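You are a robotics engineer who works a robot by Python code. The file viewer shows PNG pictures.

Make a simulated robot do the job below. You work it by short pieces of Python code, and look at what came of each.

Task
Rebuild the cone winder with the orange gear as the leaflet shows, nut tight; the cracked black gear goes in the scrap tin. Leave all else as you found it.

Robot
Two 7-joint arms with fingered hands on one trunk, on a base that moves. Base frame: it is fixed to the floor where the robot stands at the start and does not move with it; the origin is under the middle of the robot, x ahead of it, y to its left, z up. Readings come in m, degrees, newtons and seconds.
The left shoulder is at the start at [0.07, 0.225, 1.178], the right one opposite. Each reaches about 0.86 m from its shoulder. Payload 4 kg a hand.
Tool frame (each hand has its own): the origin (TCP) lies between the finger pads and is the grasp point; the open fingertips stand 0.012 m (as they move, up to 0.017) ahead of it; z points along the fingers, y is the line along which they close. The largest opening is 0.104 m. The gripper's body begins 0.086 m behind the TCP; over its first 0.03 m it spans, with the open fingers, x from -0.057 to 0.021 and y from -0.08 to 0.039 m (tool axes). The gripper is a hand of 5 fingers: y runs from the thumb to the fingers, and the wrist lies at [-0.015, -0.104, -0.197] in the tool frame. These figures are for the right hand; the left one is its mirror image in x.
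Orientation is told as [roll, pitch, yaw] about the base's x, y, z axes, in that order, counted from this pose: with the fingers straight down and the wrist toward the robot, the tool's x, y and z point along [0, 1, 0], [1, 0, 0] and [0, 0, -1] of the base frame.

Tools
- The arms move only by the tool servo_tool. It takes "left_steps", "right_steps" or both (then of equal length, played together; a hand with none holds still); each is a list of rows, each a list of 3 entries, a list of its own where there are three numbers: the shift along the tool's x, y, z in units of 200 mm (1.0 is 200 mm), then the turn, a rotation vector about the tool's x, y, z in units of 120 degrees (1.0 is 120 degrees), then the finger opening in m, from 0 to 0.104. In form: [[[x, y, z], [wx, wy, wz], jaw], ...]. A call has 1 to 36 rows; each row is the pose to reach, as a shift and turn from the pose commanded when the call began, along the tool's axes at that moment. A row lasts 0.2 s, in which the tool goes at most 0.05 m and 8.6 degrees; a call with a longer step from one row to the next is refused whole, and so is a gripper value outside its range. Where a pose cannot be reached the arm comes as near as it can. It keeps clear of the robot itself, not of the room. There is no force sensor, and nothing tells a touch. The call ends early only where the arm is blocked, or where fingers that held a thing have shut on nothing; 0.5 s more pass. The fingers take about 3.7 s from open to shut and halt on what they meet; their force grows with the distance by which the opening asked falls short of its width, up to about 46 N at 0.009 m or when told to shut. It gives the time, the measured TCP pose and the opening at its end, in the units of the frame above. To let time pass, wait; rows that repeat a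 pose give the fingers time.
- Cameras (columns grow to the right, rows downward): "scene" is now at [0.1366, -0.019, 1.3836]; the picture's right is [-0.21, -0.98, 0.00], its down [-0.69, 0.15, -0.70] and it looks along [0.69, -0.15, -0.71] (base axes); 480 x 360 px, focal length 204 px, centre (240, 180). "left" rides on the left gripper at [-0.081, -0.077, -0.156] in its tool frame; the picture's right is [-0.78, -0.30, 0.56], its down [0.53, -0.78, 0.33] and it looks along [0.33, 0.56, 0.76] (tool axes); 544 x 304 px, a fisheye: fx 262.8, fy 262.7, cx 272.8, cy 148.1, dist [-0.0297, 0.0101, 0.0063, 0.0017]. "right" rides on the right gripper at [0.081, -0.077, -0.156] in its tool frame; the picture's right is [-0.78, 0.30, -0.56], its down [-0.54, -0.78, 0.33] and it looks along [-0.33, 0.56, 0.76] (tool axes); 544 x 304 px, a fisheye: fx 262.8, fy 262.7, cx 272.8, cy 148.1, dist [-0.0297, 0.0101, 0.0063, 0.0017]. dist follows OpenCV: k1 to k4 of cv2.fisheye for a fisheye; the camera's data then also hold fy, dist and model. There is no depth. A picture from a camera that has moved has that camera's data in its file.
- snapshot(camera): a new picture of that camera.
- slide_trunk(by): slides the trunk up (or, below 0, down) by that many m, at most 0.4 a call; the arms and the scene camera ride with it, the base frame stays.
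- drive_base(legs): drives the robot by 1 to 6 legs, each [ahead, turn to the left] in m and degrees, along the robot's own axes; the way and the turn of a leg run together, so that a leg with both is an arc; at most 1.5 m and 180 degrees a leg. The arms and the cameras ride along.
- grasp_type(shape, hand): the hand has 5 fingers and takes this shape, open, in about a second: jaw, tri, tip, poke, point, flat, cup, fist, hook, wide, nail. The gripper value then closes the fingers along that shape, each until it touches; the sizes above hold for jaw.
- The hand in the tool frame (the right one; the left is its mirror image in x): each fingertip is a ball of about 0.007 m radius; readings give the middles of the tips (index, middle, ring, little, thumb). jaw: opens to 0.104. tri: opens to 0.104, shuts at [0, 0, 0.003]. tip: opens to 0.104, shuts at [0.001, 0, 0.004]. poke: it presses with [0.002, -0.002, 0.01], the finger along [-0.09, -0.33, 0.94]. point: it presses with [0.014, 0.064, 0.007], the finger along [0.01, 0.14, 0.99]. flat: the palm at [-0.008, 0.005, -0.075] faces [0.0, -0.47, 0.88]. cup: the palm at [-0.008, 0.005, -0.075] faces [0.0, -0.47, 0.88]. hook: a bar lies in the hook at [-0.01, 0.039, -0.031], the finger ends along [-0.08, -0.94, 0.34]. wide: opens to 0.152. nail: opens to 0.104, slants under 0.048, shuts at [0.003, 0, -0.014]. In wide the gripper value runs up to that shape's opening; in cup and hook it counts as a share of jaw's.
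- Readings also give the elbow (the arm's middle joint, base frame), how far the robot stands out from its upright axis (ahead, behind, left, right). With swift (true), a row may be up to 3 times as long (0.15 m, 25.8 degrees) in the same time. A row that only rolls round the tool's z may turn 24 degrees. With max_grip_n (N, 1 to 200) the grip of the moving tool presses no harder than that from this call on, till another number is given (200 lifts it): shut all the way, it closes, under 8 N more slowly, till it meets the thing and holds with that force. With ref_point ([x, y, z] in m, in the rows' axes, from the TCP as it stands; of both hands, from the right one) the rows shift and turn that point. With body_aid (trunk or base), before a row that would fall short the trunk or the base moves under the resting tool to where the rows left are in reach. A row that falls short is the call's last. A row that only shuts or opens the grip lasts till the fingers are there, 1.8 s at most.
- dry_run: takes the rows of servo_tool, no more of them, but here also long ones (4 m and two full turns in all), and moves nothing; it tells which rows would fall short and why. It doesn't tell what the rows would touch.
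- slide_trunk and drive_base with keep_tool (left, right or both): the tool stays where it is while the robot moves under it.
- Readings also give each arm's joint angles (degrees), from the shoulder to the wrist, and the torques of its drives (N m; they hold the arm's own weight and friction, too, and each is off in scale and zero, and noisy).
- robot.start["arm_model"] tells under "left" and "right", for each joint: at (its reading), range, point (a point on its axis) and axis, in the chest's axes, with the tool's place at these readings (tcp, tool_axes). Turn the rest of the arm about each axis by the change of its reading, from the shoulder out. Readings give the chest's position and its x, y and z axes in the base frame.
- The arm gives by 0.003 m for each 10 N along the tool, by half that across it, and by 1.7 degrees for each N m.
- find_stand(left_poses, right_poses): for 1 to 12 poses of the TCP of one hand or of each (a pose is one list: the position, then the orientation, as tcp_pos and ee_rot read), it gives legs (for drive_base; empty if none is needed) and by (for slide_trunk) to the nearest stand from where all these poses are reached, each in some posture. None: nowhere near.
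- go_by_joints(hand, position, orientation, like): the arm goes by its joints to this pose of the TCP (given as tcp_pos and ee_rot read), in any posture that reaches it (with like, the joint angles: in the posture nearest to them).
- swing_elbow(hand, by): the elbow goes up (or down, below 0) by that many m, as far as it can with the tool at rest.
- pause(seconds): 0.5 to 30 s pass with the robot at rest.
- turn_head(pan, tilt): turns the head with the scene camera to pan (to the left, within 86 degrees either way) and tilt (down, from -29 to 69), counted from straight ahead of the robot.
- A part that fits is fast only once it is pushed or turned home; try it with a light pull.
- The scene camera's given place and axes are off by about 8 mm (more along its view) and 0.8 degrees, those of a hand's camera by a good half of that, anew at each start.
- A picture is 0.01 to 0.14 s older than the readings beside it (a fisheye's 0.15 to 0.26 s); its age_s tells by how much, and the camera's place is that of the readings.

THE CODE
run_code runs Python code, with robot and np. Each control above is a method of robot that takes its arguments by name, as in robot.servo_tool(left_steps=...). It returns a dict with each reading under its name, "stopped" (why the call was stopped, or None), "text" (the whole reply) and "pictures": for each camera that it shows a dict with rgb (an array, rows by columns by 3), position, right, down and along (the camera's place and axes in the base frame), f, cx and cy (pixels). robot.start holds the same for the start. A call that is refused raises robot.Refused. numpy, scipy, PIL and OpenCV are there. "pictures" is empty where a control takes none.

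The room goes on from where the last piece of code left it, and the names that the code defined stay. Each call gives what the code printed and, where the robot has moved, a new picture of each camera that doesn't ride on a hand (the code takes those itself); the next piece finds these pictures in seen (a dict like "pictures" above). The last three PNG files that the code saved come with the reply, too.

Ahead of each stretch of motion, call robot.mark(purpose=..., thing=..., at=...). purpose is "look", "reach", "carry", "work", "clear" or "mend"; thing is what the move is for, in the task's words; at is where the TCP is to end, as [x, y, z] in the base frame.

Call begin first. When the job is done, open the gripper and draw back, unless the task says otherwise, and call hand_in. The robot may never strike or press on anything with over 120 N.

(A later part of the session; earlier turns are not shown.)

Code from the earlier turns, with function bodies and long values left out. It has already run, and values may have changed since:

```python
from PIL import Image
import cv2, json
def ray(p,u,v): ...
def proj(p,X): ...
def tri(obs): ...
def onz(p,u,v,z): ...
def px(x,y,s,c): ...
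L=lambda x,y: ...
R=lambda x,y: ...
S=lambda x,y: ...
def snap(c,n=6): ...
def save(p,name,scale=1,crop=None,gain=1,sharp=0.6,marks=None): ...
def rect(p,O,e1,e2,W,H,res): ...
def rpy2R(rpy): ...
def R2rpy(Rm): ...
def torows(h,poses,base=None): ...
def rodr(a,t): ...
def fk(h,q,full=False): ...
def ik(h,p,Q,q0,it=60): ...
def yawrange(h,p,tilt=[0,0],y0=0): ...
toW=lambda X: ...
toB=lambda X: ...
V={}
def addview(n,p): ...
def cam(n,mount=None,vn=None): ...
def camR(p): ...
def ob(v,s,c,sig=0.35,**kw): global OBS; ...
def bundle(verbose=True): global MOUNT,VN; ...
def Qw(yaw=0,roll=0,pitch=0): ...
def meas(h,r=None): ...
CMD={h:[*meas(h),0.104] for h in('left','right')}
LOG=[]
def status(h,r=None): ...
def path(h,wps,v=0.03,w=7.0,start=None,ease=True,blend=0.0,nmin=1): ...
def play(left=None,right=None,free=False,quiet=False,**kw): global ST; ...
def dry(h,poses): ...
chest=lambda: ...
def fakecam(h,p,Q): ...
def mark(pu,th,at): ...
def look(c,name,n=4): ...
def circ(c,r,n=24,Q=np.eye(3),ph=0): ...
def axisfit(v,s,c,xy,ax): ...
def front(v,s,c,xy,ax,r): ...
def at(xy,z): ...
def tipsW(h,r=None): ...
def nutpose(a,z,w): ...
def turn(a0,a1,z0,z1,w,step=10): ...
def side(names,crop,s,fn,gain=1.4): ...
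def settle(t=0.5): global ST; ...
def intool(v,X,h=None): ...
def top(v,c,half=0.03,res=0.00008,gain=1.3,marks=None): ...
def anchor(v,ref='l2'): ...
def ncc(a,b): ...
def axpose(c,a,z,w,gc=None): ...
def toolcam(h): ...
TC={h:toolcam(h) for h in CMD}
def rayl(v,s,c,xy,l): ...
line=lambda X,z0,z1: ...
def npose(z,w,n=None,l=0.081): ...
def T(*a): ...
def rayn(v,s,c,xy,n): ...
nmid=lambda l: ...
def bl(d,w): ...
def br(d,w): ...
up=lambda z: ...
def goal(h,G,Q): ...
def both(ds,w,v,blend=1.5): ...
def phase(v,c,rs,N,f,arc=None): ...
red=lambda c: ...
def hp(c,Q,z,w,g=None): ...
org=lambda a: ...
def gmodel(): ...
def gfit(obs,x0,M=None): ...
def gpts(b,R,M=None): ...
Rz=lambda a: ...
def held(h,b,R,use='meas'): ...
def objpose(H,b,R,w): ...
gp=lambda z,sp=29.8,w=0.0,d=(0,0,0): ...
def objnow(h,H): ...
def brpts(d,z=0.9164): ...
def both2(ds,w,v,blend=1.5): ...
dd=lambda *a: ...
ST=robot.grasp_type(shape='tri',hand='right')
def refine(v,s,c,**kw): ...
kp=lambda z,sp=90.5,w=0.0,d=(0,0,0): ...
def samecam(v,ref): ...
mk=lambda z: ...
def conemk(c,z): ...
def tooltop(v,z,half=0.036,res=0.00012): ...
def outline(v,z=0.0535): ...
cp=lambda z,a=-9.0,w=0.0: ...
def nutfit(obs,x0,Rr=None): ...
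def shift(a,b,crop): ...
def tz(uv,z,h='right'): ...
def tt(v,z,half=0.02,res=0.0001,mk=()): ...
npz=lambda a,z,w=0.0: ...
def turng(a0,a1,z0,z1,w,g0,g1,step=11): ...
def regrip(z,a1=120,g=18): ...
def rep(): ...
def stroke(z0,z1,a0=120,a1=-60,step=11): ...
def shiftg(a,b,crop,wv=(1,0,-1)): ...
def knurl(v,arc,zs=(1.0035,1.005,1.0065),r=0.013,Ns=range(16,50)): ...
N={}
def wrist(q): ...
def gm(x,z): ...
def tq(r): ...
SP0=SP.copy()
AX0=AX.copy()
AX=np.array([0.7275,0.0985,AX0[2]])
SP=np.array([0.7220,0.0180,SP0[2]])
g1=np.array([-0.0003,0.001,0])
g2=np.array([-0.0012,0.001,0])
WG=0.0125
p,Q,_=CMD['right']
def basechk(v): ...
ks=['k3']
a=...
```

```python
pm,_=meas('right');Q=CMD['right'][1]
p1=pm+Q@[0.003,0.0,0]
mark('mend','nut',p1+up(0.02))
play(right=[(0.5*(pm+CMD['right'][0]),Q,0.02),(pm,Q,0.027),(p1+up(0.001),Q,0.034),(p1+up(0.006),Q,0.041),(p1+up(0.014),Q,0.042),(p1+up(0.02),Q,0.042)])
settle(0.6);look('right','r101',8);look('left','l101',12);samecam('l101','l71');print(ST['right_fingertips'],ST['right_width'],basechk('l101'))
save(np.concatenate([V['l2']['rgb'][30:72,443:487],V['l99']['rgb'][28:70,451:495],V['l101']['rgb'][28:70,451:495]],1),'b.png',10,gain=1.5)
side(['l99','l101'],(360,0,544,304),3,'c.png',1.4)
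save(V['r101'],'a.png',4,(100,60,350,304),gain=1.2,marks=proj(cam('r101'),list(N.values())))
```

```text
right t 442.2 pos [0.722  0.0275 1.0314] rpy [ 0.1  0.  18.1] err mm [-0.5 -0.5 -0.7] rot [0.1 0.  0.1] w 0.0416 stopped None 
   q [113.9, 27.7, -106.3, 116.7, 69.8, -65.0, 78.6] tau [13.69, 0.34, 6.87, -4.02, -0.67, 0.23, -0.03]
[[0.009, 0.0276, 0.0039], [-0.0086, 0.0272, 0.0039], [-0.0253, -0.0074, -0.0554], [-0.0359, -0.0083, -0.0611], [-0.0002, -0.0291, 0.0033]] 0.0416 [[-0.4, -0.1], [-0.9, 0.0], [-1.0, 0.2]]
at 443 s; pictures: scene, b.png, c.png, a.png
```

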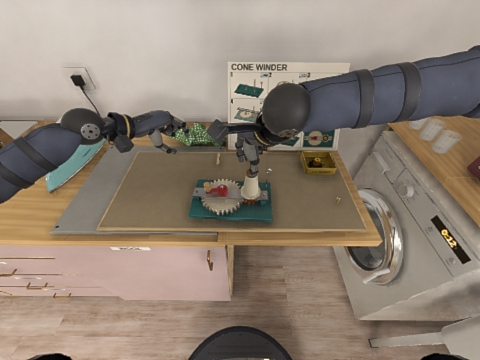

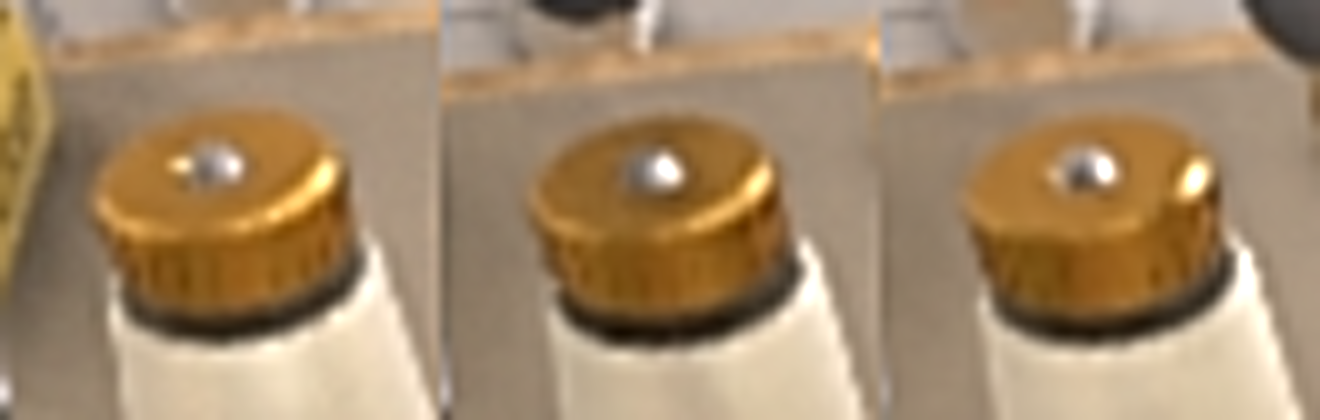

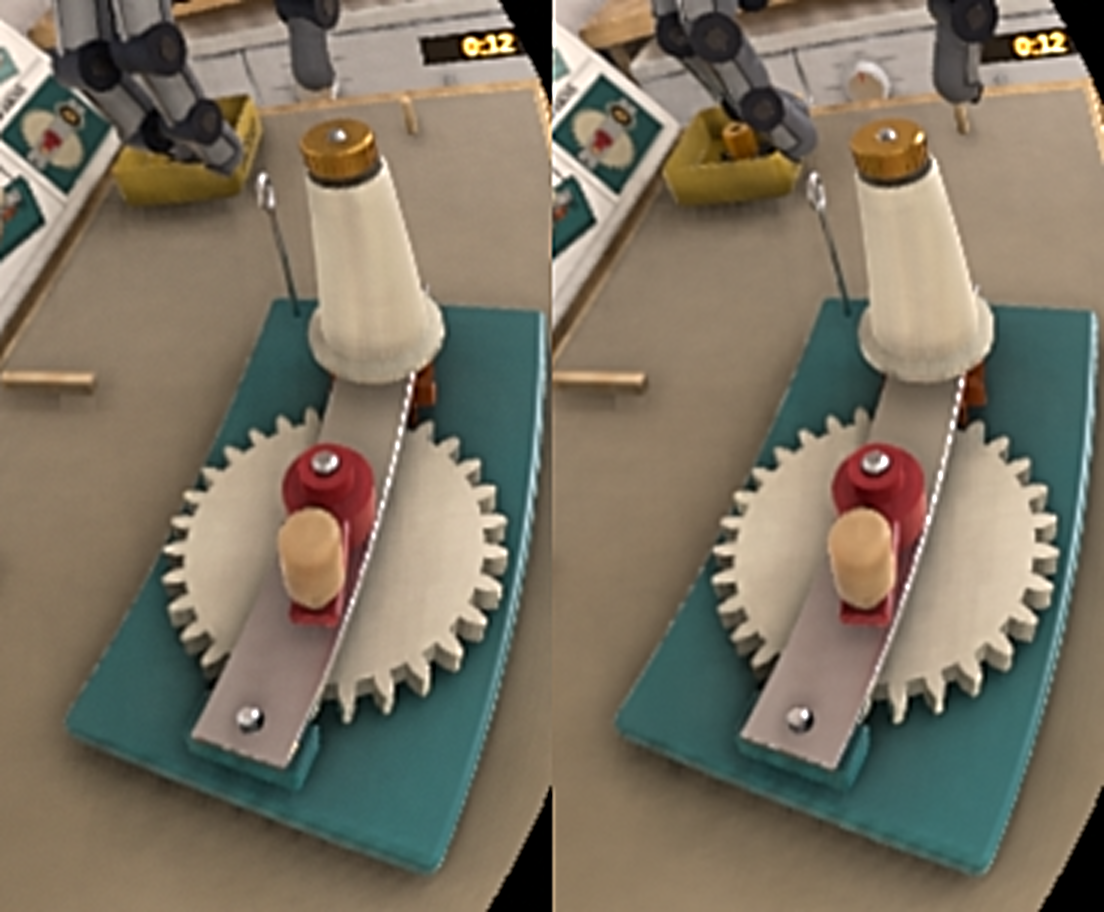

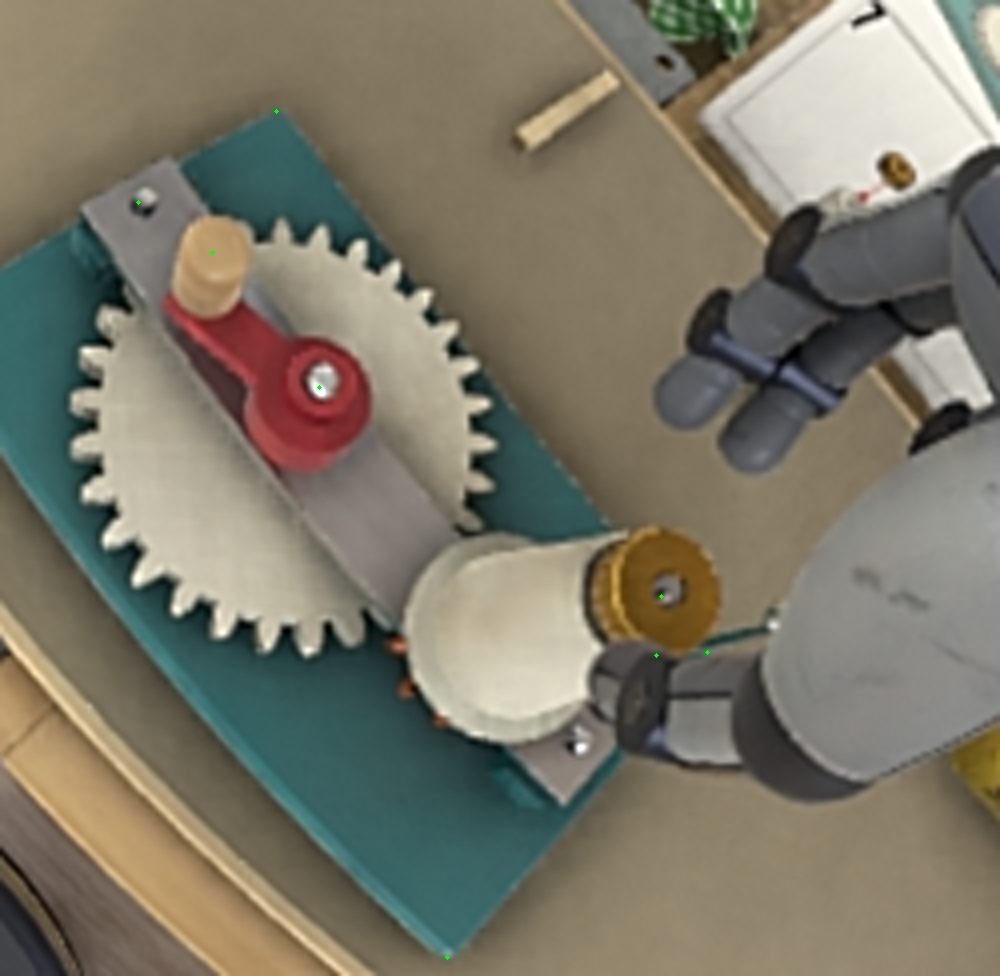

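```python
def unwrap(v,ref=None,arc=(30,185)):
    cm=cam(v);img=cm['rgb'].astype(np.float32);c=(SP0 if V[v]['st']['clock']<427 else SP)
    # register on the brass blob
    u=proj(cm,at(c,1.0065));x0,y0=int(u[0])-24,max(int(u[1])-24,0);sub=img[y0:y0+48,x0:x0+48]
    sat=np.clip(((sub[...,0]-sub[...,2])/(sub[...,0]+10)-0.35)/0.25,0,1);sat=cv2.resize(sat,None,fx=8,fy=8,interpolation=cv2.INTER_LINEAR)
    P=proj(cm,np.r_[circ(at(c,1.0105),0.0125,60),circ(at(c,1.0025),0.0125,60)]);m=np.zeros_like(sat);cv2.fillConvexPoly(m,cv2.convexHull(np.round((P-[x0,y0]+.5)*8-.5).astype(np.int32)),1.0)
    k=(2*m-cv2.dilate(m,np.ones((25,25),np.uint8)))[24:-24,24:-24]
    _,_,_,l=cv2.minMaxLoc(cv2.matchTemplate(sat,k,cv2.TM_CCORR));d=(np.array(l)-24)/8
    t=np.radians(np.arange(arc[0],arc[1],0.125));zs=np.arange(1.0105,1.002,-0.00008)
    X=at(c,0)+np.stack([0.0128*np.cos(t)[None]+0*zs[:,None],0.0128*np.sin(t)[None]+0*zs[:,None],zs[:,None]+0*t[None]],-1)
    uv=(proj(cm,X)+d).astype(np.float32);g=cv2.remap(img[...,:2].sum(2),uv[...,0],uv[...,1],cv2.INTER_LANCZOS4);g=g/cv2.GaussianBlur(g,(0,0),sigmaX=45,sigmaY=1)-1
    pr=g[35:85].mean(0);out=[]
    for a0,a1 in((40,95),(115,172)):
        s=(np.degrees(t)>a0)&(np.degrees(t)<a1);w=np.hanning(s.sum());z=(pr[s]*w*np.exp(24j*t[s])).sum()/w.sum();out.append((round(float(abs(z)),3),round(float(np.degrees(np.angle(z))/24%15),1)))
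    print(v,d,out);return np.clip(128+g*900,0,255).astype(np.uint8)
Image.fromarray(np.concatenate([np.pad(unwrap(v),((0,6),(0,0))) for v in('l2','l3','l95','l97','l98','l99','kl2','kl3','l101')],0)).save('a.png')
```

```text
l2 [-0.625  0.25 ] [(0.018, 8.0), (0.012, 6.7)]
l3 [-1.625  0.875] [(0.014, 11.7), (0.013, 11.5)]
l95 [-3.  1.] [(0.012, 11.2), (0.001, 2.7)]
l97 [-2.25   1.125] [(0.02, 5.0), (0.003, 4.5)]
l98 [-1.    -1.625] [(0.01, 2.9), (0.011, 10.9)]
l99 [-1.625 -0.375] [(0.011, 4.3), (0.007, 0.0)]
kl2 [ 1.625 -1.875] [(0.008, 7.3), (0.011, 9.2)]
kl3 [ 0.125 -1.375] [(0.003, 10.1), (0.011, 12.3)]
l101 [-2.375 -0.5  ] [(0.008, 0.4), (0.013, 12.7)]
at 443 s; pictures: a.png
```

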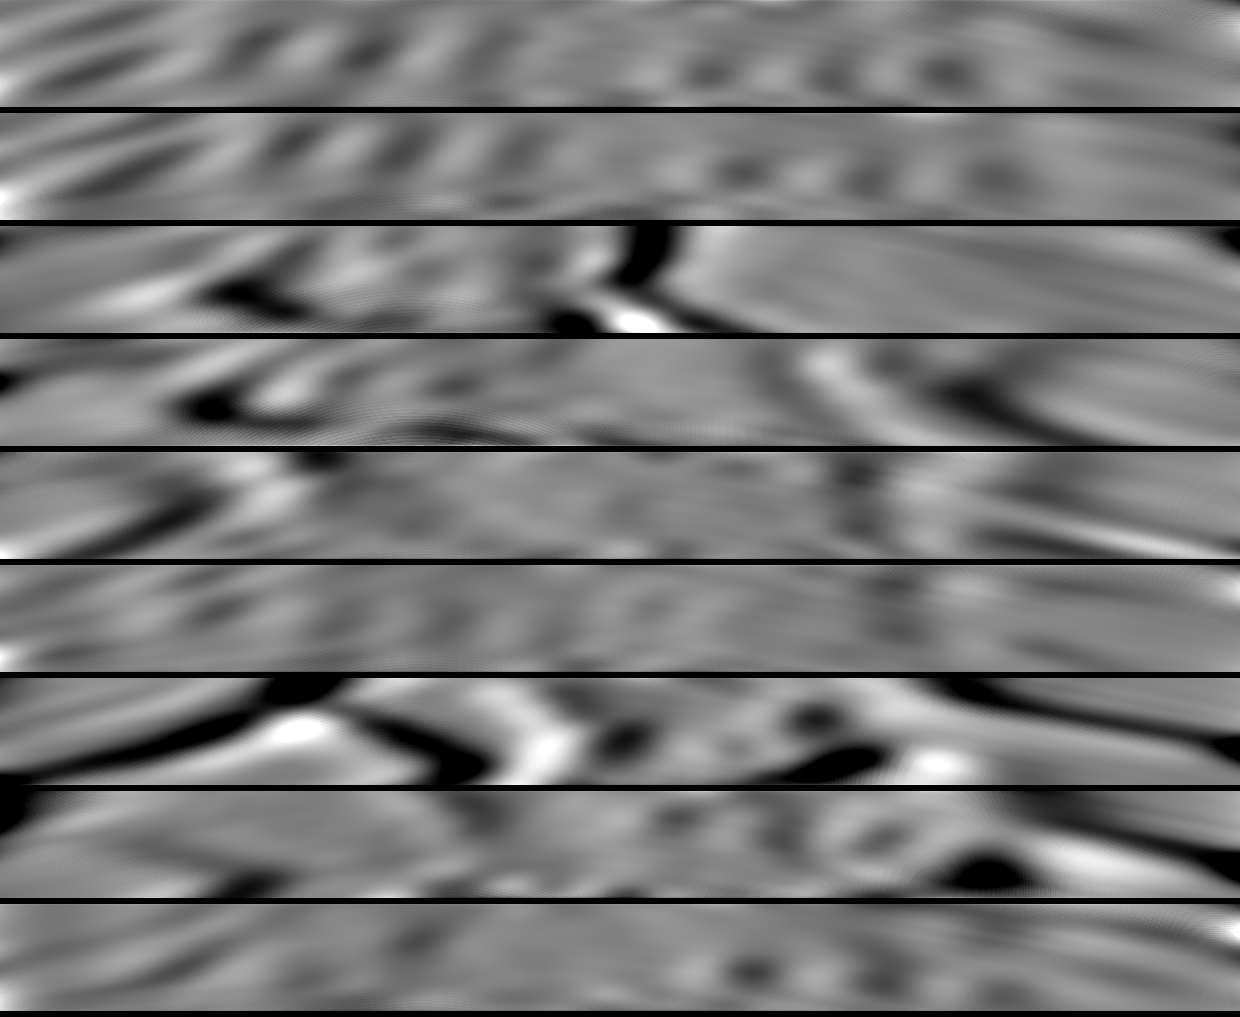

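```python
def thumbx(v):
    g=[cv2.GaussianBlur(tooltop(k,0.0,0.04,0.0002)[...,2].astype(np.float32),(0,0),1.5) for k in('r4',v)]
    g=[x-cv2.GaussianBlur(x,(0,0),12) for x in g]
    t=g[0][265:345,175:300];m=cv2.matchTemplate(g[1][235:375,125:350],t,cv2.TM_CCOEFF_NORMED);_,mx,_,l=cv2.minMaxLoc(m);return (-(l[0]-50)*0.2,-(l[1]-30)*0.2,mx)
vs=('r4','r5','r6','r9','r93','r95','r96a','r96','k0','k1','k2','k3')
for v in vs: print(v,np.round(thumbx(v),2),V[v]['st']['right_fingertips'][4],V[v]['st']['right_width'],V[v]['cmd']['right'][0][2],meas('right',V[v]['st'])[0][2],tq(V[v]['st']).round(2))
ims=[cv2.putText(tt(v,0.0,0.033,0.0002,mk=(0.013,)),v,(5,20),0,0.7,(255,0,0),2) for v in vs]
Image.fromarray(np.concatenate([np.concatenate(ims[i:i+4],1) for i in(0,4,8)],0)).save('a.png')
print(V['r4']['st']['text']);print(V['r5']['st']['text'])
```

```text
r4 [0. 0. 1.] [-0.0001, -0.0178, 0.0028] 0.0195 1.01 1.011 [ 0.31 -2.2   0.28 -0.04]
r5 [5.2  1.8  0.81] [0.006, -0.0161, 0.0023] 0.0179 1.01 1.0083 [ 2.75 -0.7   0.04 -0.37]
r6 [-0.8  1.   0.9] [-0.0015, -0.0165, 0.0017] 0.0186 1.0103 1.0115 [ 2.42 -0.46  0.02  0.06]
r9 [-1.4  -0.4   0.87] [-0.0009, -0.0188, 0.0021] 0.0174 1.0118 1.0106 [ 3.97 -2.15  0.21  0.01]
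r93 [-0.6   1.8   0.93] [0.0, -0.0173, 0.0029] 0.0166 1.0127 1.0127 [-0.88  1.03 -0.12 -0.02]
r95 [-0.2   1.8   0.95] [0.0009, -0.0162, 0.0031] 0.0172 1.0113 1.011 [ 0.61 -0.27  0.02  0.  ]
r96a [-0.2   1.2   0.88] [-0.0002, -0.0166, 0.0032] 0.0168 1.0114 1.0115 [ 0.97 -0.42  0.04  0.  ]
r96 [-0.4   1.4   0.88] [0.0002, -0.0171, 0.0029] 0.0157 1.0114 1.0105 [-1.64 -0.25  0.06  0.03]
k0 [0.   1.6  0.88] [0.0011, -0.0155, 0.0032] 0.0171 1.0115 1.0117 [-1.75 -1.32  0.21 -0.08]
k1 [-2.   2.   0.8] [-0.0023, -0.0165, 0.0023] 0.0165 1.0115 1.0107 [-2.78 -1.04  0.19  0.13]
k2 [-1.8   2.2   0.82] [-0.0023, -0.0165, 0.0023] 0.016 1.0115 1.0117 [-4.09  0.38  0.03  0.13]
k3 [-2.6   2.4   0.76] [-0.0032, -0.0155, 0.0026] 0.017 1.0115 1.0114 [-1.83 -0.62  0.11  0.22]
clock: 17.9
left_tcp_pos: [0.8543, -0.0927, 1.0198]
left_ee_rot: [-5.0, -26.9, -60.7]
left_width: 0.0582
left_shape: jaw
left_fingertips: [[-0.0065, 0.0366, 0.0038], [0.0104, 0.0365, 0.0042], [0.0275, 0.0382, 0.0001], [0.0436, 0.0398, -0.0123], [-0.0002, -0.0377, 0.0038]]
left_joint angles: [54.4, 56.5, -48.6, 104.4, 81.2, -40.5, -2.9]
left_joint torques: [13.42, 3.98, 7.99, 3.87, 0.07, 1.45, 0.09]
left_elbow: [0.6247, 0.3333, 1.0743]
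right_tcp_pos: [0.6899, -0.2415, 1.011]
right_ee_rot: [-0.1, -0.2, -81.1]
right_width: 0.0195
right_shape: tri
right_fingertips: [[0.0089, 0.0163, 0.0041], [-0.0095, 0.0161, 0.004], [-0.0238, -0.007, -0.0599], [-0.0357, -0.0087, -0.0663], [-0.0001, -0.0178, 0.0028]]
right_joint angles: [110.2, 4.8, -107.5, 93.7, 88.1, -104.2, 143.5]
right_joint torques: [14.52, 1.55, 5.54, -3.21, -0.28, -0.06, -0.03]
right_elbow: [0.5026, -0.3966, 1.2877]
right joints allow a turn about the tool's z of: [70.0, -290.0]
trunk travel left (down, up): [-0.673, 0.267]
robot x, y, heading: [0.227, -0.041, -21.0]
stands out: [0.664, 0.27, 0.572, 0.308]
chest position: [0.229, -0.041, 1.1787]
chest axes: [[0.9337, -0.3582, 0.0001], [0.3582, 0.9337, 0.0], [-0.0001, 0.0001, 1.0]]
head pan, tilt: [0.0, 48.1]
clock: 19.7
left_tcp_pos: [0.8543, -0.0932, 1.0198]
left_ee_rot: [-5.0, -26.9, -60.7]
left_width: 0.0582
left_shape: jaw
left_fingertips: [[-0.0065, 0.0366, 0.0038], [0.0104, 0.0365, 0.0042], [0.0275, 0.0382, 0.0001], [0.0436, 0.0398, -0.0123], [-0.0002, -0.0377, 0.0038]]
left_joint angles: [54.4, 56.5, -48.6, 104.4, 81.2, -40.5, -2.9]
left_joint torques: [14.04, 4.01, 8.14, 3.82, 0.07, 1.42, 0.11]
left_elbow: [0.6247, 0.3333, 1.0743]
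right_tcp_pos: [0.689, -0.2448, 1.0083]
right_ee_rot: [-0.1, 0.1, -41.5]
right_width: 0.0179
right_shape: tri
right_fingertips: [[0.0081, 0.0167, 0.0041], [-0.0096, 0.0128, 0.0034], [-0.0247, -0.0029, -0.0659], [-0.0373, -0.0057, -0.0703], [0.006, -0.0161, 0.0023]]
right_joint angles: [113.0, 15.7, -108.5, 110.3, 72.6, -86.3, 115.4]
right_joint torques: [14.85, 0.29, 6.85, -3.24, -0.98, 0.59, -0.18]
right_elbow: [0.4708, -0.4528, 1.299]
right joints allow a turn about the tool's z of: [110.0, -250.0]
trunk travel left (down, up): [-0.673, 0.267]
robot x, y, heading: [0.227, -0.041, -21.0]
stands out: [0.664, 0.27, 0.571, 0.361]
chest position: [0.229, -0.0416, 1.1787]
chest axes: [[0.9336, -0.3582, 0.0], [0.3582, 0.9336, 0.0004], [-0.0001, -0.0004, 1.0]]
head pan, tilt: [0.0, 48.1]
at 443 s; pictures: a.png
```

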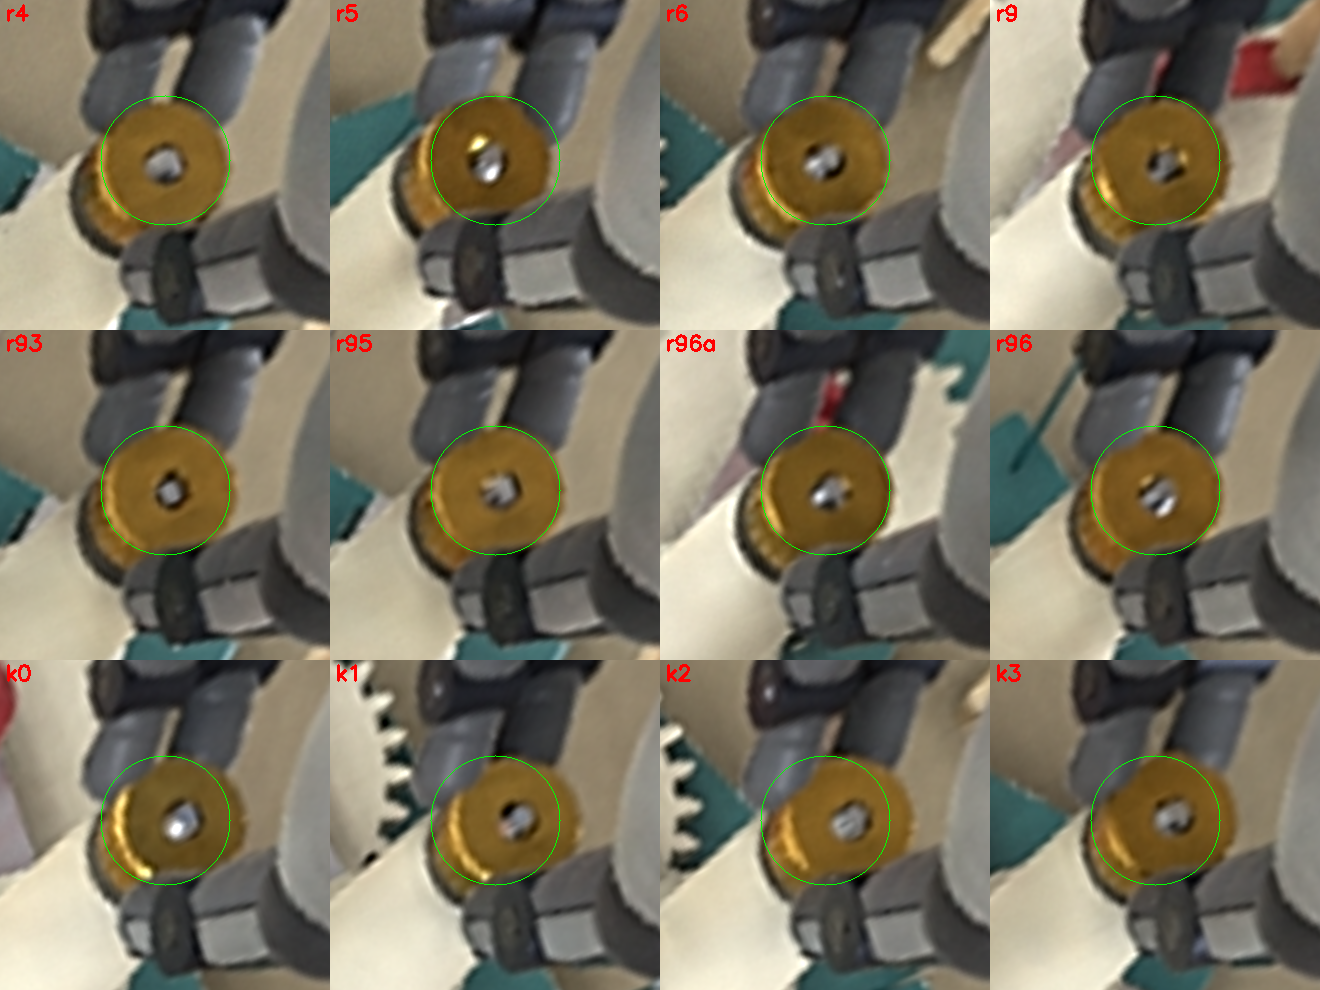

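```python
def nutc(v):
    """nut's top centre in the tool frame, from its brass outline (against the tight reference r4)"""
    def sat(k):
        a=tooltop(k,z,0.04,0.0002).astype(np.float32);return np.clip(((a[...,0]-a[...,2])/(a[...,0]+10)-0.45)/0.15,0,1)
    z=meas('right',V[v]['st'])[0][2]-1.0107;s=sat(v);best=None
    t=np.radians(np.arange(-35,50,3))
    def f(c):
        o=[]
        for r,sg in((0.0122,1),(0.0136,-1)):
            o.append(sg*cv2.remap(s,(c[0]+r/0.0002*np.cos(t))[None].astype(np.float32),(c[1]-r/0.0002*np.sin(t))[None].astype(np.float32),cv2.INTER_LINEAR).sum())
        return sum(o)
    return z,s
ims=[]
for v in('r99','r100','r101','r3','r8','r13'):
    z=meas('right',V[v]['st'])[0][2]-(1.0107 if v not in('r8','r13') else {'r8':1.0112,'r13':1.0141}[v]);c=intool(v,at(SP if v in('r99','r100','r101') else SP0,meas('right',V[v]['st'])[0][2]-z))
    cc=dict(TC['right']);cc['rgb']=V[v]['rgb'];h=0.018
    im=np.ascontiguousarray(np.clip(rect(cc,c+[h,h,0],np.array([-1.,0,0]),np.array([0,-1.,0]),2*h-1e-9,2*h-1e-9,0.00008)*1.3,0,255).astype(np.uint8))
    for r in(0.013,0.003): cv2.circle(im,(225,225),int(r/0.00008),(0,255,0),1)
    ims.append(cv2.putText(im,v,(5,20),0,0.7,(255,0,0),2))
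Image.fromarray(np.concatenate([np.concatenate(ims[:3],1),np.concatenate(ims[3:],1)],0)).save('a.png')
for c_,r in LOG:
    if 54<r['clock']<114: print(r['clock'],R2rpy(meas('right',r)[1])[2].round(),c_['right'][0][2].round(4),meas('right',r)[0][2].round(4),r['right_width'],r['right_joint torques'][0],tq(r).round(2))
```

```text
58.6 -60.0 1.013 1.0126 0.0437 14.93 [ 0.03 -0.04  0.   -0.06]
64.1 120.0 1.016 1.0148 0.0176 19.08 [ 0.49  2.08 -0.28  0.04]
68.1 -60.0 1.0135 1.0129 0.0437 14.33 [ 0.03  0.08 -0.01 -0.1 ]
73.7 120.0 1.0165 1.014 0.0166 19.72 [ 0.16  2.   -0.26 -0.  ]
77.7 -60.0 1.014 1.0135 0.0434 14.42 [-0.33  0.26 -0.03 -0.1 ]
83.1 120.0 1.017 1.0145 0.0172 18.35 [ 1.42  2.94 -0.41 -0.01]
87.2 -60.0 1.0145 1.0139 0.0432 14.86 [-0.12  0.18 -0.02 -0.01]
92.6 120.0 1.0175 1.0154 0.017 18.72 [ 0.31  1.66 -0.22 -0.07]
96.6 -60.0 1.015 1.014 0.0429 14.92 [-0.47 -0.04  0.01 -0.06]
101.8 120.0 1.018 1.0173 0.0168 17.05 [ 2.49 -1.37  0.13  0.07]
105.7 -60.0 1.0155 1.0146 0.0442 15.21 [ 0.43 -0.05 -0.    0.03]
111.1 120.0 1.0185 1.0187 0.0169 17.13 [ 1.22 -1.83  0.22  0.06]
112.3 120.0 1.028 1.0268 0.0171 17.14 [ 0.07  0.3  -0.04 -0.01]
at 443 s; pictures: a.png
```

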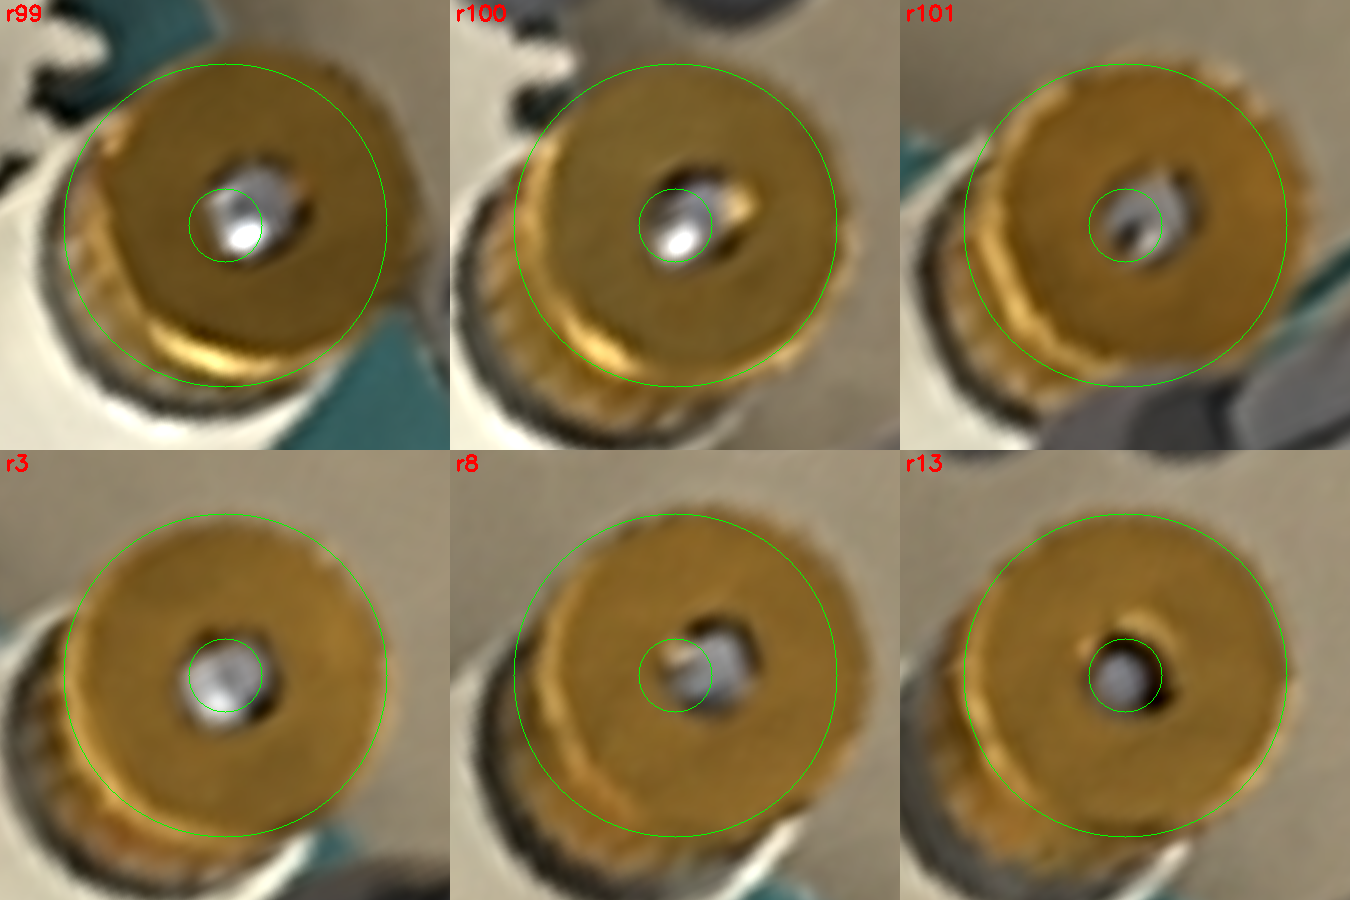

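```python
def nutx(v):
    a=tooltop(v,0.0,0.04,0.0002).astype(np.float32);s=np.clip(((a[...,0]-a[...,2])/(a[...,0]+10)-0.42)/0.15,0,1)[190:210].mean(0)
    r=200+s[200:300].sum();l=200-s[100:200].sum();return round(float(-((l+r)/2-200)*0.2),1)
print({v:nutx(v) for v in vs})
SP=np.array([0.7231,0.0180,SP0[2]])
mark('reach','nut',nutpose(60,1.0112,0)[0])
play(right=path('right',[nutpose(54,1.028,0.042),nutpose(60,1.0112,0.038)],v=[0.009,0.007],w=7.5,blend=0.7),quiet=True)
mark('work','nut',nutpose(0,1.0112,0)[0])
p,Q,_=CMD['right'];play(right=[(p,Q,WG)],max_grip_n=20,quiet=True)
ks=[]
def probe():
    k='m%d'%len(ks);ks.append(k);look('right',k,4);look('left','l'+k,4);samecam('l'+k,'l71');rep()
    tx=thumbx(k)[0];nx=nutx(k);w_=tq(ST);bc=basechk('l'+k);print('   ',k,'thumb',round(tx,1),'nut',nx,'wrench',w_.round(2),'base',bc);return tx,nx,w_[3],np.abs(bc).max()
def show(kk):
    ims=[cv2.putText(tt(v,0.0,0.033,0.0002,mk=(0.013,)),v,(5,20),0,0.7,(255,0,0),2) for v in kk];Image.fromarray(np.concatenate(ims,1)).save('a.png')
    side(['l'+k for k in kk],(445,25,505,80),6,'b.png',1.6)
a=60;tx,nx,tz_,bm=probe()
if abs(nx-0.8)<2.0:
  for b in(42,24,6):
    play(right=turn(a,b,1.0112,1.0112,WG,7),quiet=True);a=b;tx,nx,tz_,bm=probe()
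    if abs(tx)>1.8 or abs(nx-0.8)>2.2 or tz_>0.2 or bm>2: break
show(ks)
```

```text
{'r4': 1.6, 'r5': 1.7, 'r6': 0.7, 'r9': 1.0, 'r93': 0.8, 'r95': 1.5, 'r96a': 1.0, 'r96': 1.8, 'k0': 1.1, 'k1': 0.3, 'k2': 0.6, 'k3': 0.8}
t 446.3 yaw 60.2 z 1.0108 err [-0.7 -0.6 -0.4] w 0.0193 tips xy [[8.2, 17.0], [-9.8, 14.9], [0.2, -16.4]] tau [14.76, -0.19, 7.4, -3.24, -0.12, 0.59, 0.03]
    m0 thumb -0.8 nut 0.6 wrench [-0.02 -0.68  0.09  0.03] base [[-0.3, 0.1], [-1.1, 0.1], [-1.1, 0.6]]
t 447.7 yaw 42.2 z 1.01 err [ 1.7 -1.  -1.2] w 0.0178 tips xy [[10.3, 15.8], [-8.8, 15.0], [-1.3, -15.4]] tau [14.34, -1.39, 7.92, -2.3, 0.13, 1.0, 0.16]
    m1 thumb -3.2 nut 0.7 wrench [ 3.39 -0.7   0.03  0.03] base [[-0.3, 0.2], [-0.8, 0.7], [-0.8, 1.3]]
at 448 s; pictures: scene, a.png, b.png
```

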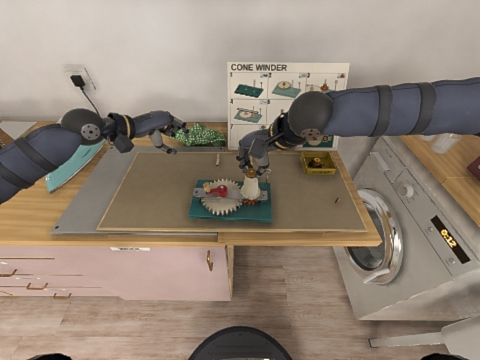

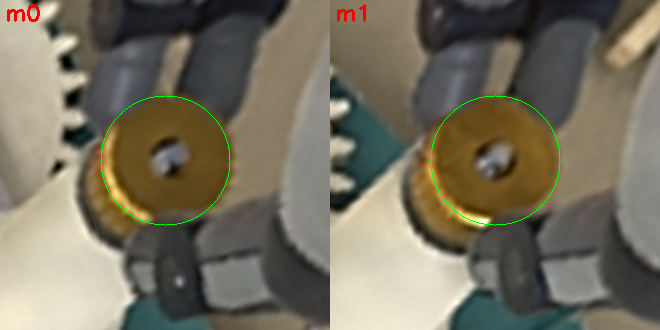

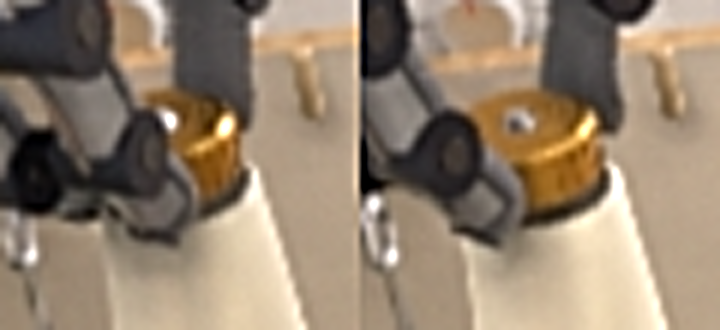

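```python
def nutx(v):
    a=tooltop(v,0.0,0.04,0.0002).astype(np.float32);s=np.clip(((a[...,0]-a[...,2])/(a[...,0]+10)-0.5)/0.15,0,1)[200:215].mean(0)
    return round(float(13-s[240:300].sum()*0.2-8),1)
print({v:nutx(v) for v in vs+('m0','m1')})
def probe():
    k='m%d'%len(ks);ks.append(k);look('right',k,8);look('left','l'+k,12);samecam('l'+k,'l71');rep()
    tx=thumbx(k)[0];nx=nutx(k);w_=tq(ST);bc=basechk('l'+k);print('   ',k,'thumb',round(tx,1),'nut',nx,'wrench',w_.round(2),'base',bc);return tx,nx,w_[3],np.abs(bc).max()
settle(0.5);probe()
gx=0
for b in(37,32):
    gx-=0.0006;play(right=[axpose(SP,(a+b)/2,1.0112,WG,np.array([gx+0.0003,0.001,0])),axpose(SP,b,1.0112,WG,np.array([gx,0.001,0]))],quiet=True);a=b;tx,nx,tz_,bm=probe()
    if abs(tx)>5.5 or tz_>0.3 or bm>2.5: break
show(ks[1:])
side(['l'+k for k in ks[1:]],(458,34,494,68),10,'b.png',1.8)
```

```text
{'r4': 1.6, 'r5': 2.7, 'r6': 1.3, 'r9': -1.1, 'r93': 0.2, 'r95': 0.4, 'r96a': 0.4, 'r96': 0.3, 'k0': 0.4, 'k1': -1.6, 'k2': -3.2, 'k3': -2.3, 'm0': 0.9, 'm1': 1.2}
t 448.2 yaw 42.2 z 1.01 err [ 1.9 -0.9 -1.2] w 0.0176 tips xy [[10.3, 15.8], [-9.0, 13.6], [-2.2, -17.9]] tau [14.16, -1.35, 7.78, -2.44, 0.01, 1.03, 0.19]
    m2 thumb -2.4 nut 2.2 wrench [ 3.07  0.01 -0.06  0.07] base [[-0.3, 0.2], [-1.0, 0.4], [-0.6, 1.2]]
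t 449.0 yaw 37.3 z 1.01 err [ 2.2 -1.6 -1.2] w 0.0175 tips xy [[10.3, 15.8], [-9.0, 13.6], [-3.0, -17.4]] tau [14.3, -2.23, 8.28, -2.11, -0.03, 1.12, 0.34]
    m3 thumb -2.6 nut 2.1 wrench [ 3.86  0.33 -0.12  0.22] base [[-0.2, 0.0], [-0.7, 0.7], [-0.5, 1.2]]
t 449.9 yaw 32.3 z 1.0121 err [-0.1 -0.8  0.9] w 0.0175 tips xy [[9.7, 14.5], [-9.6, 14.7], [2.6, -17.6]] tau [13.46, -1.59, 7.42, -2.18, -0.02, 0.81, 0.28]
    m4 thumb 1.8 nut 0.7 wrench [ 3.15 -1.15  0.09  0.2 ] base [[-0.2, 0.0], [-0.5, 0.5], [-0.6, 0.6]]
at 450 s; pictures: scene, a.png, b.png
```

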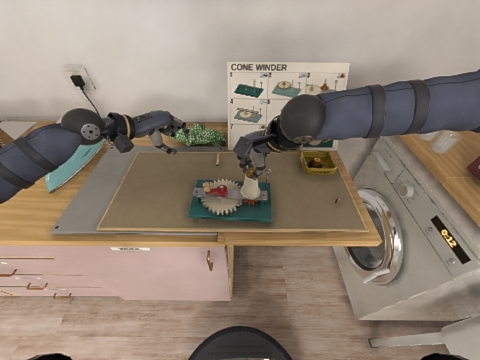

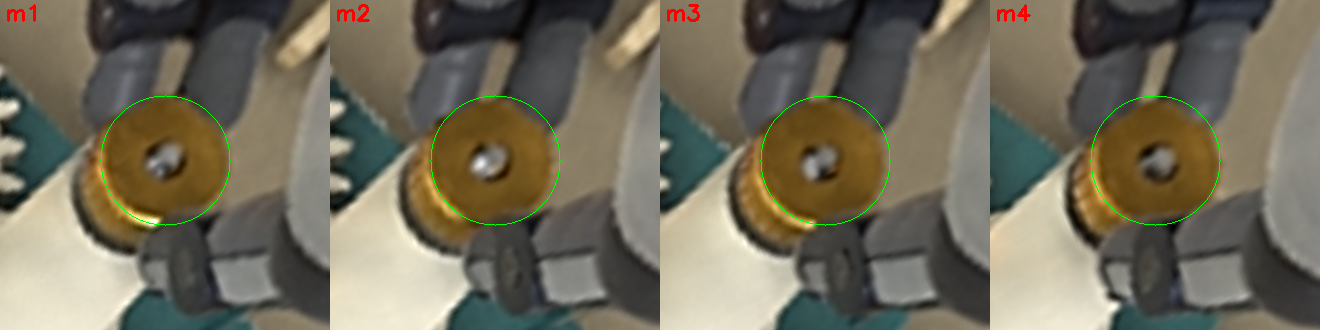

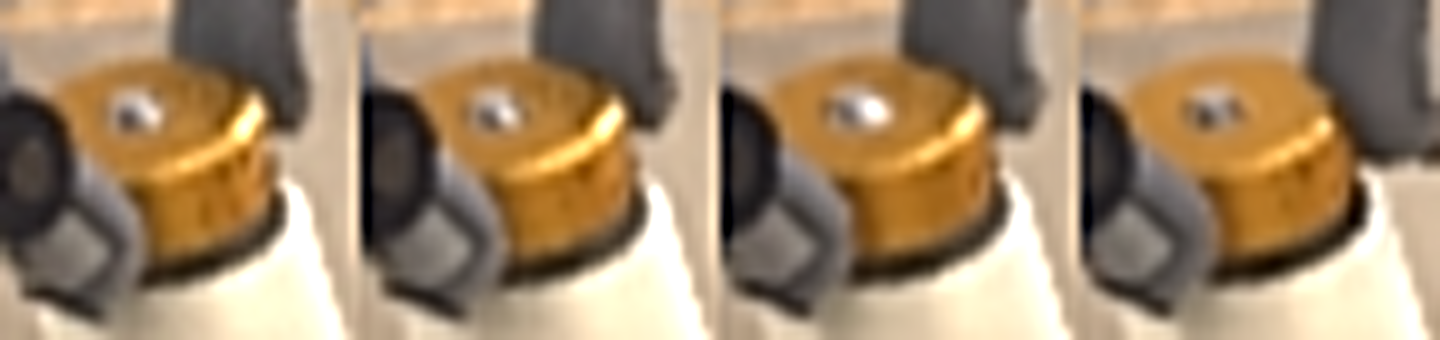

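```python
g3=np.array([-0.0005,0.001,0])
play(right=[axpose(SP,b,1.0112,WG,g3) for b in(28,23,18,14)],max_grip_n=28,quiet=True);a=14
tx,nx,tz_,bm=probe()
show(ks[3:])
side(['l'+k for k in ks[3:]],(458,34,494,68),10,'b.png',1.8)
```

```text
t 451.1 yaw 14.3 z 1.0117 err [3.9 5.8 0.5] w 0.0098 tips xy [[7.7, 9.2], [-7.2, 12.9], [13.2, 4.0]] tau [13.1, 1.89, 4.69, -0.58, 1.26, -1.52, -0.4]
    m5 thumb 10.0 nut 5.0 wrench [ -6.71 -11.39   1.62  -0.02] base [[1.0, -1.4], [1.1, -2.0], [1.8, -1.8]]
at 451 s; pictures: scene, a.png, b.png
```

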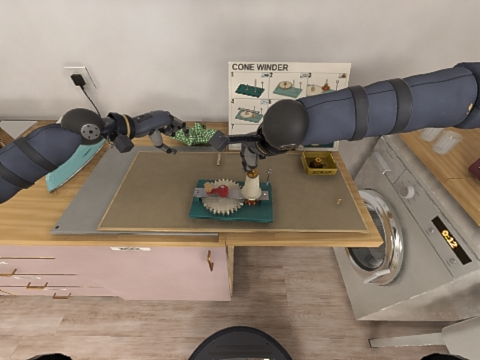

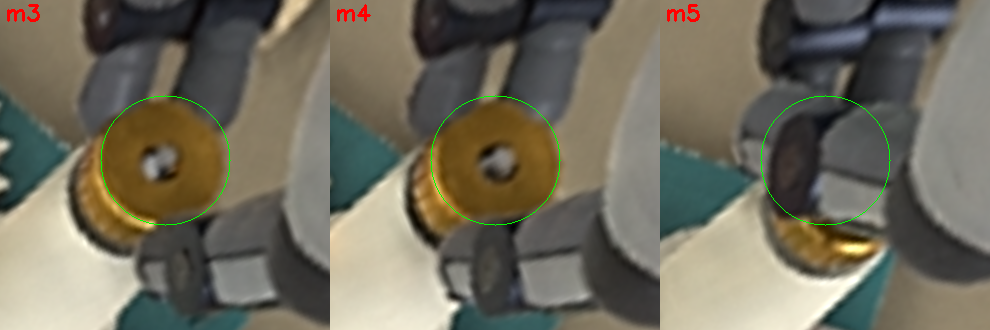

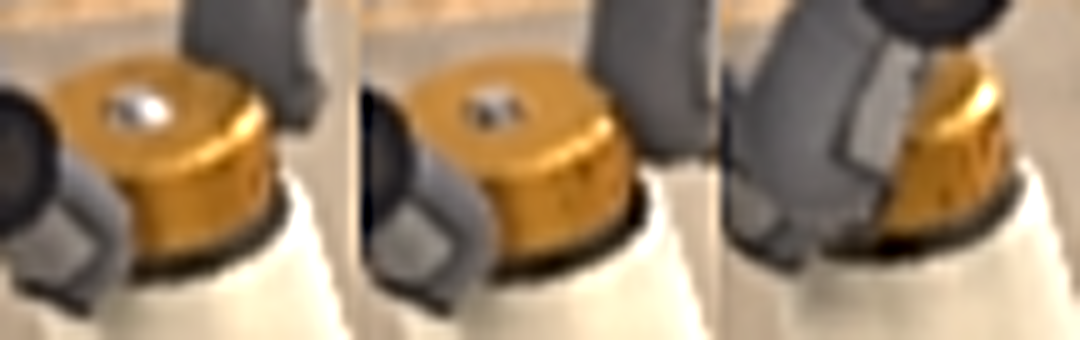

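```python
pm,_=meas('right');Q=CMD['right'][1]
p1=pm+Q@[0.005,0.001,0]
RW3=(np.array([0.815,-0.17,1.02]),Qw(33,8,-22))
mark('clear','nut',RW3[0])
first=[(0.5*(pm+CMD['right'][0]),Q,0.02),(pm+Q@[0.002,0,0],Q,0.027),(p1+up(0.002),Q,0.034),(p1+up(0.008),Q,0.041),(p1+up(0.02),Q,0.042)]
play(right=first+path('right',[(p1+up(0.04),Q,0.042),((0.76,-0.06,1.055),Qw(22,3,-8),0.042),(*RW3,0.042)],v=[0.02,0.025,0.03],start=first[-1],blend=1.0),max_grip_n=20)
settle(0.5);look('right','r102',8);look('left','l102',8);samecam('l102','l71');print(basechk('l102'))
save(V['r102'],'a.png',5,(10,20,220,240),gain=1.2,marks=proj(cam('r102'),list(N.values())+[at(SP,1.0125)]))
save(V['l102'],'b.png',4,(360,20,544,304),gain=1.4,marks=proj(cam('l102'),list(N.values())+[at(SP,1.0125)]))
dry('left',[((0.76,0.08,1.07),Qw(-10),0.05),nutpose(10,1.05,0.05),nutpose(10,1.01,0.04),nutpose(-40,1.01,0.04)])
```

```text
right t 455.4 pos [ 0.8146 -0.1694  1.0188] rpy [  7.7 -22.3  33.2] err mm [-0.4  0.6 -1.2] rot [-0.1 -0.4  0.1] w 0.0436 stopped None 
   q [103.0, 66.4, -109.4, 107.1, 94.6, -21.8, 6.3] tau [12.22, -2.05, 7.59, -1.8, -0.07, 1.13, 0.02]
[[-0.1, 0.0], [-0.5, 0.4], [-0.4, 0.6]]
every row is in reach
at 456 s; pictures: scene, a.png, b.png
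```

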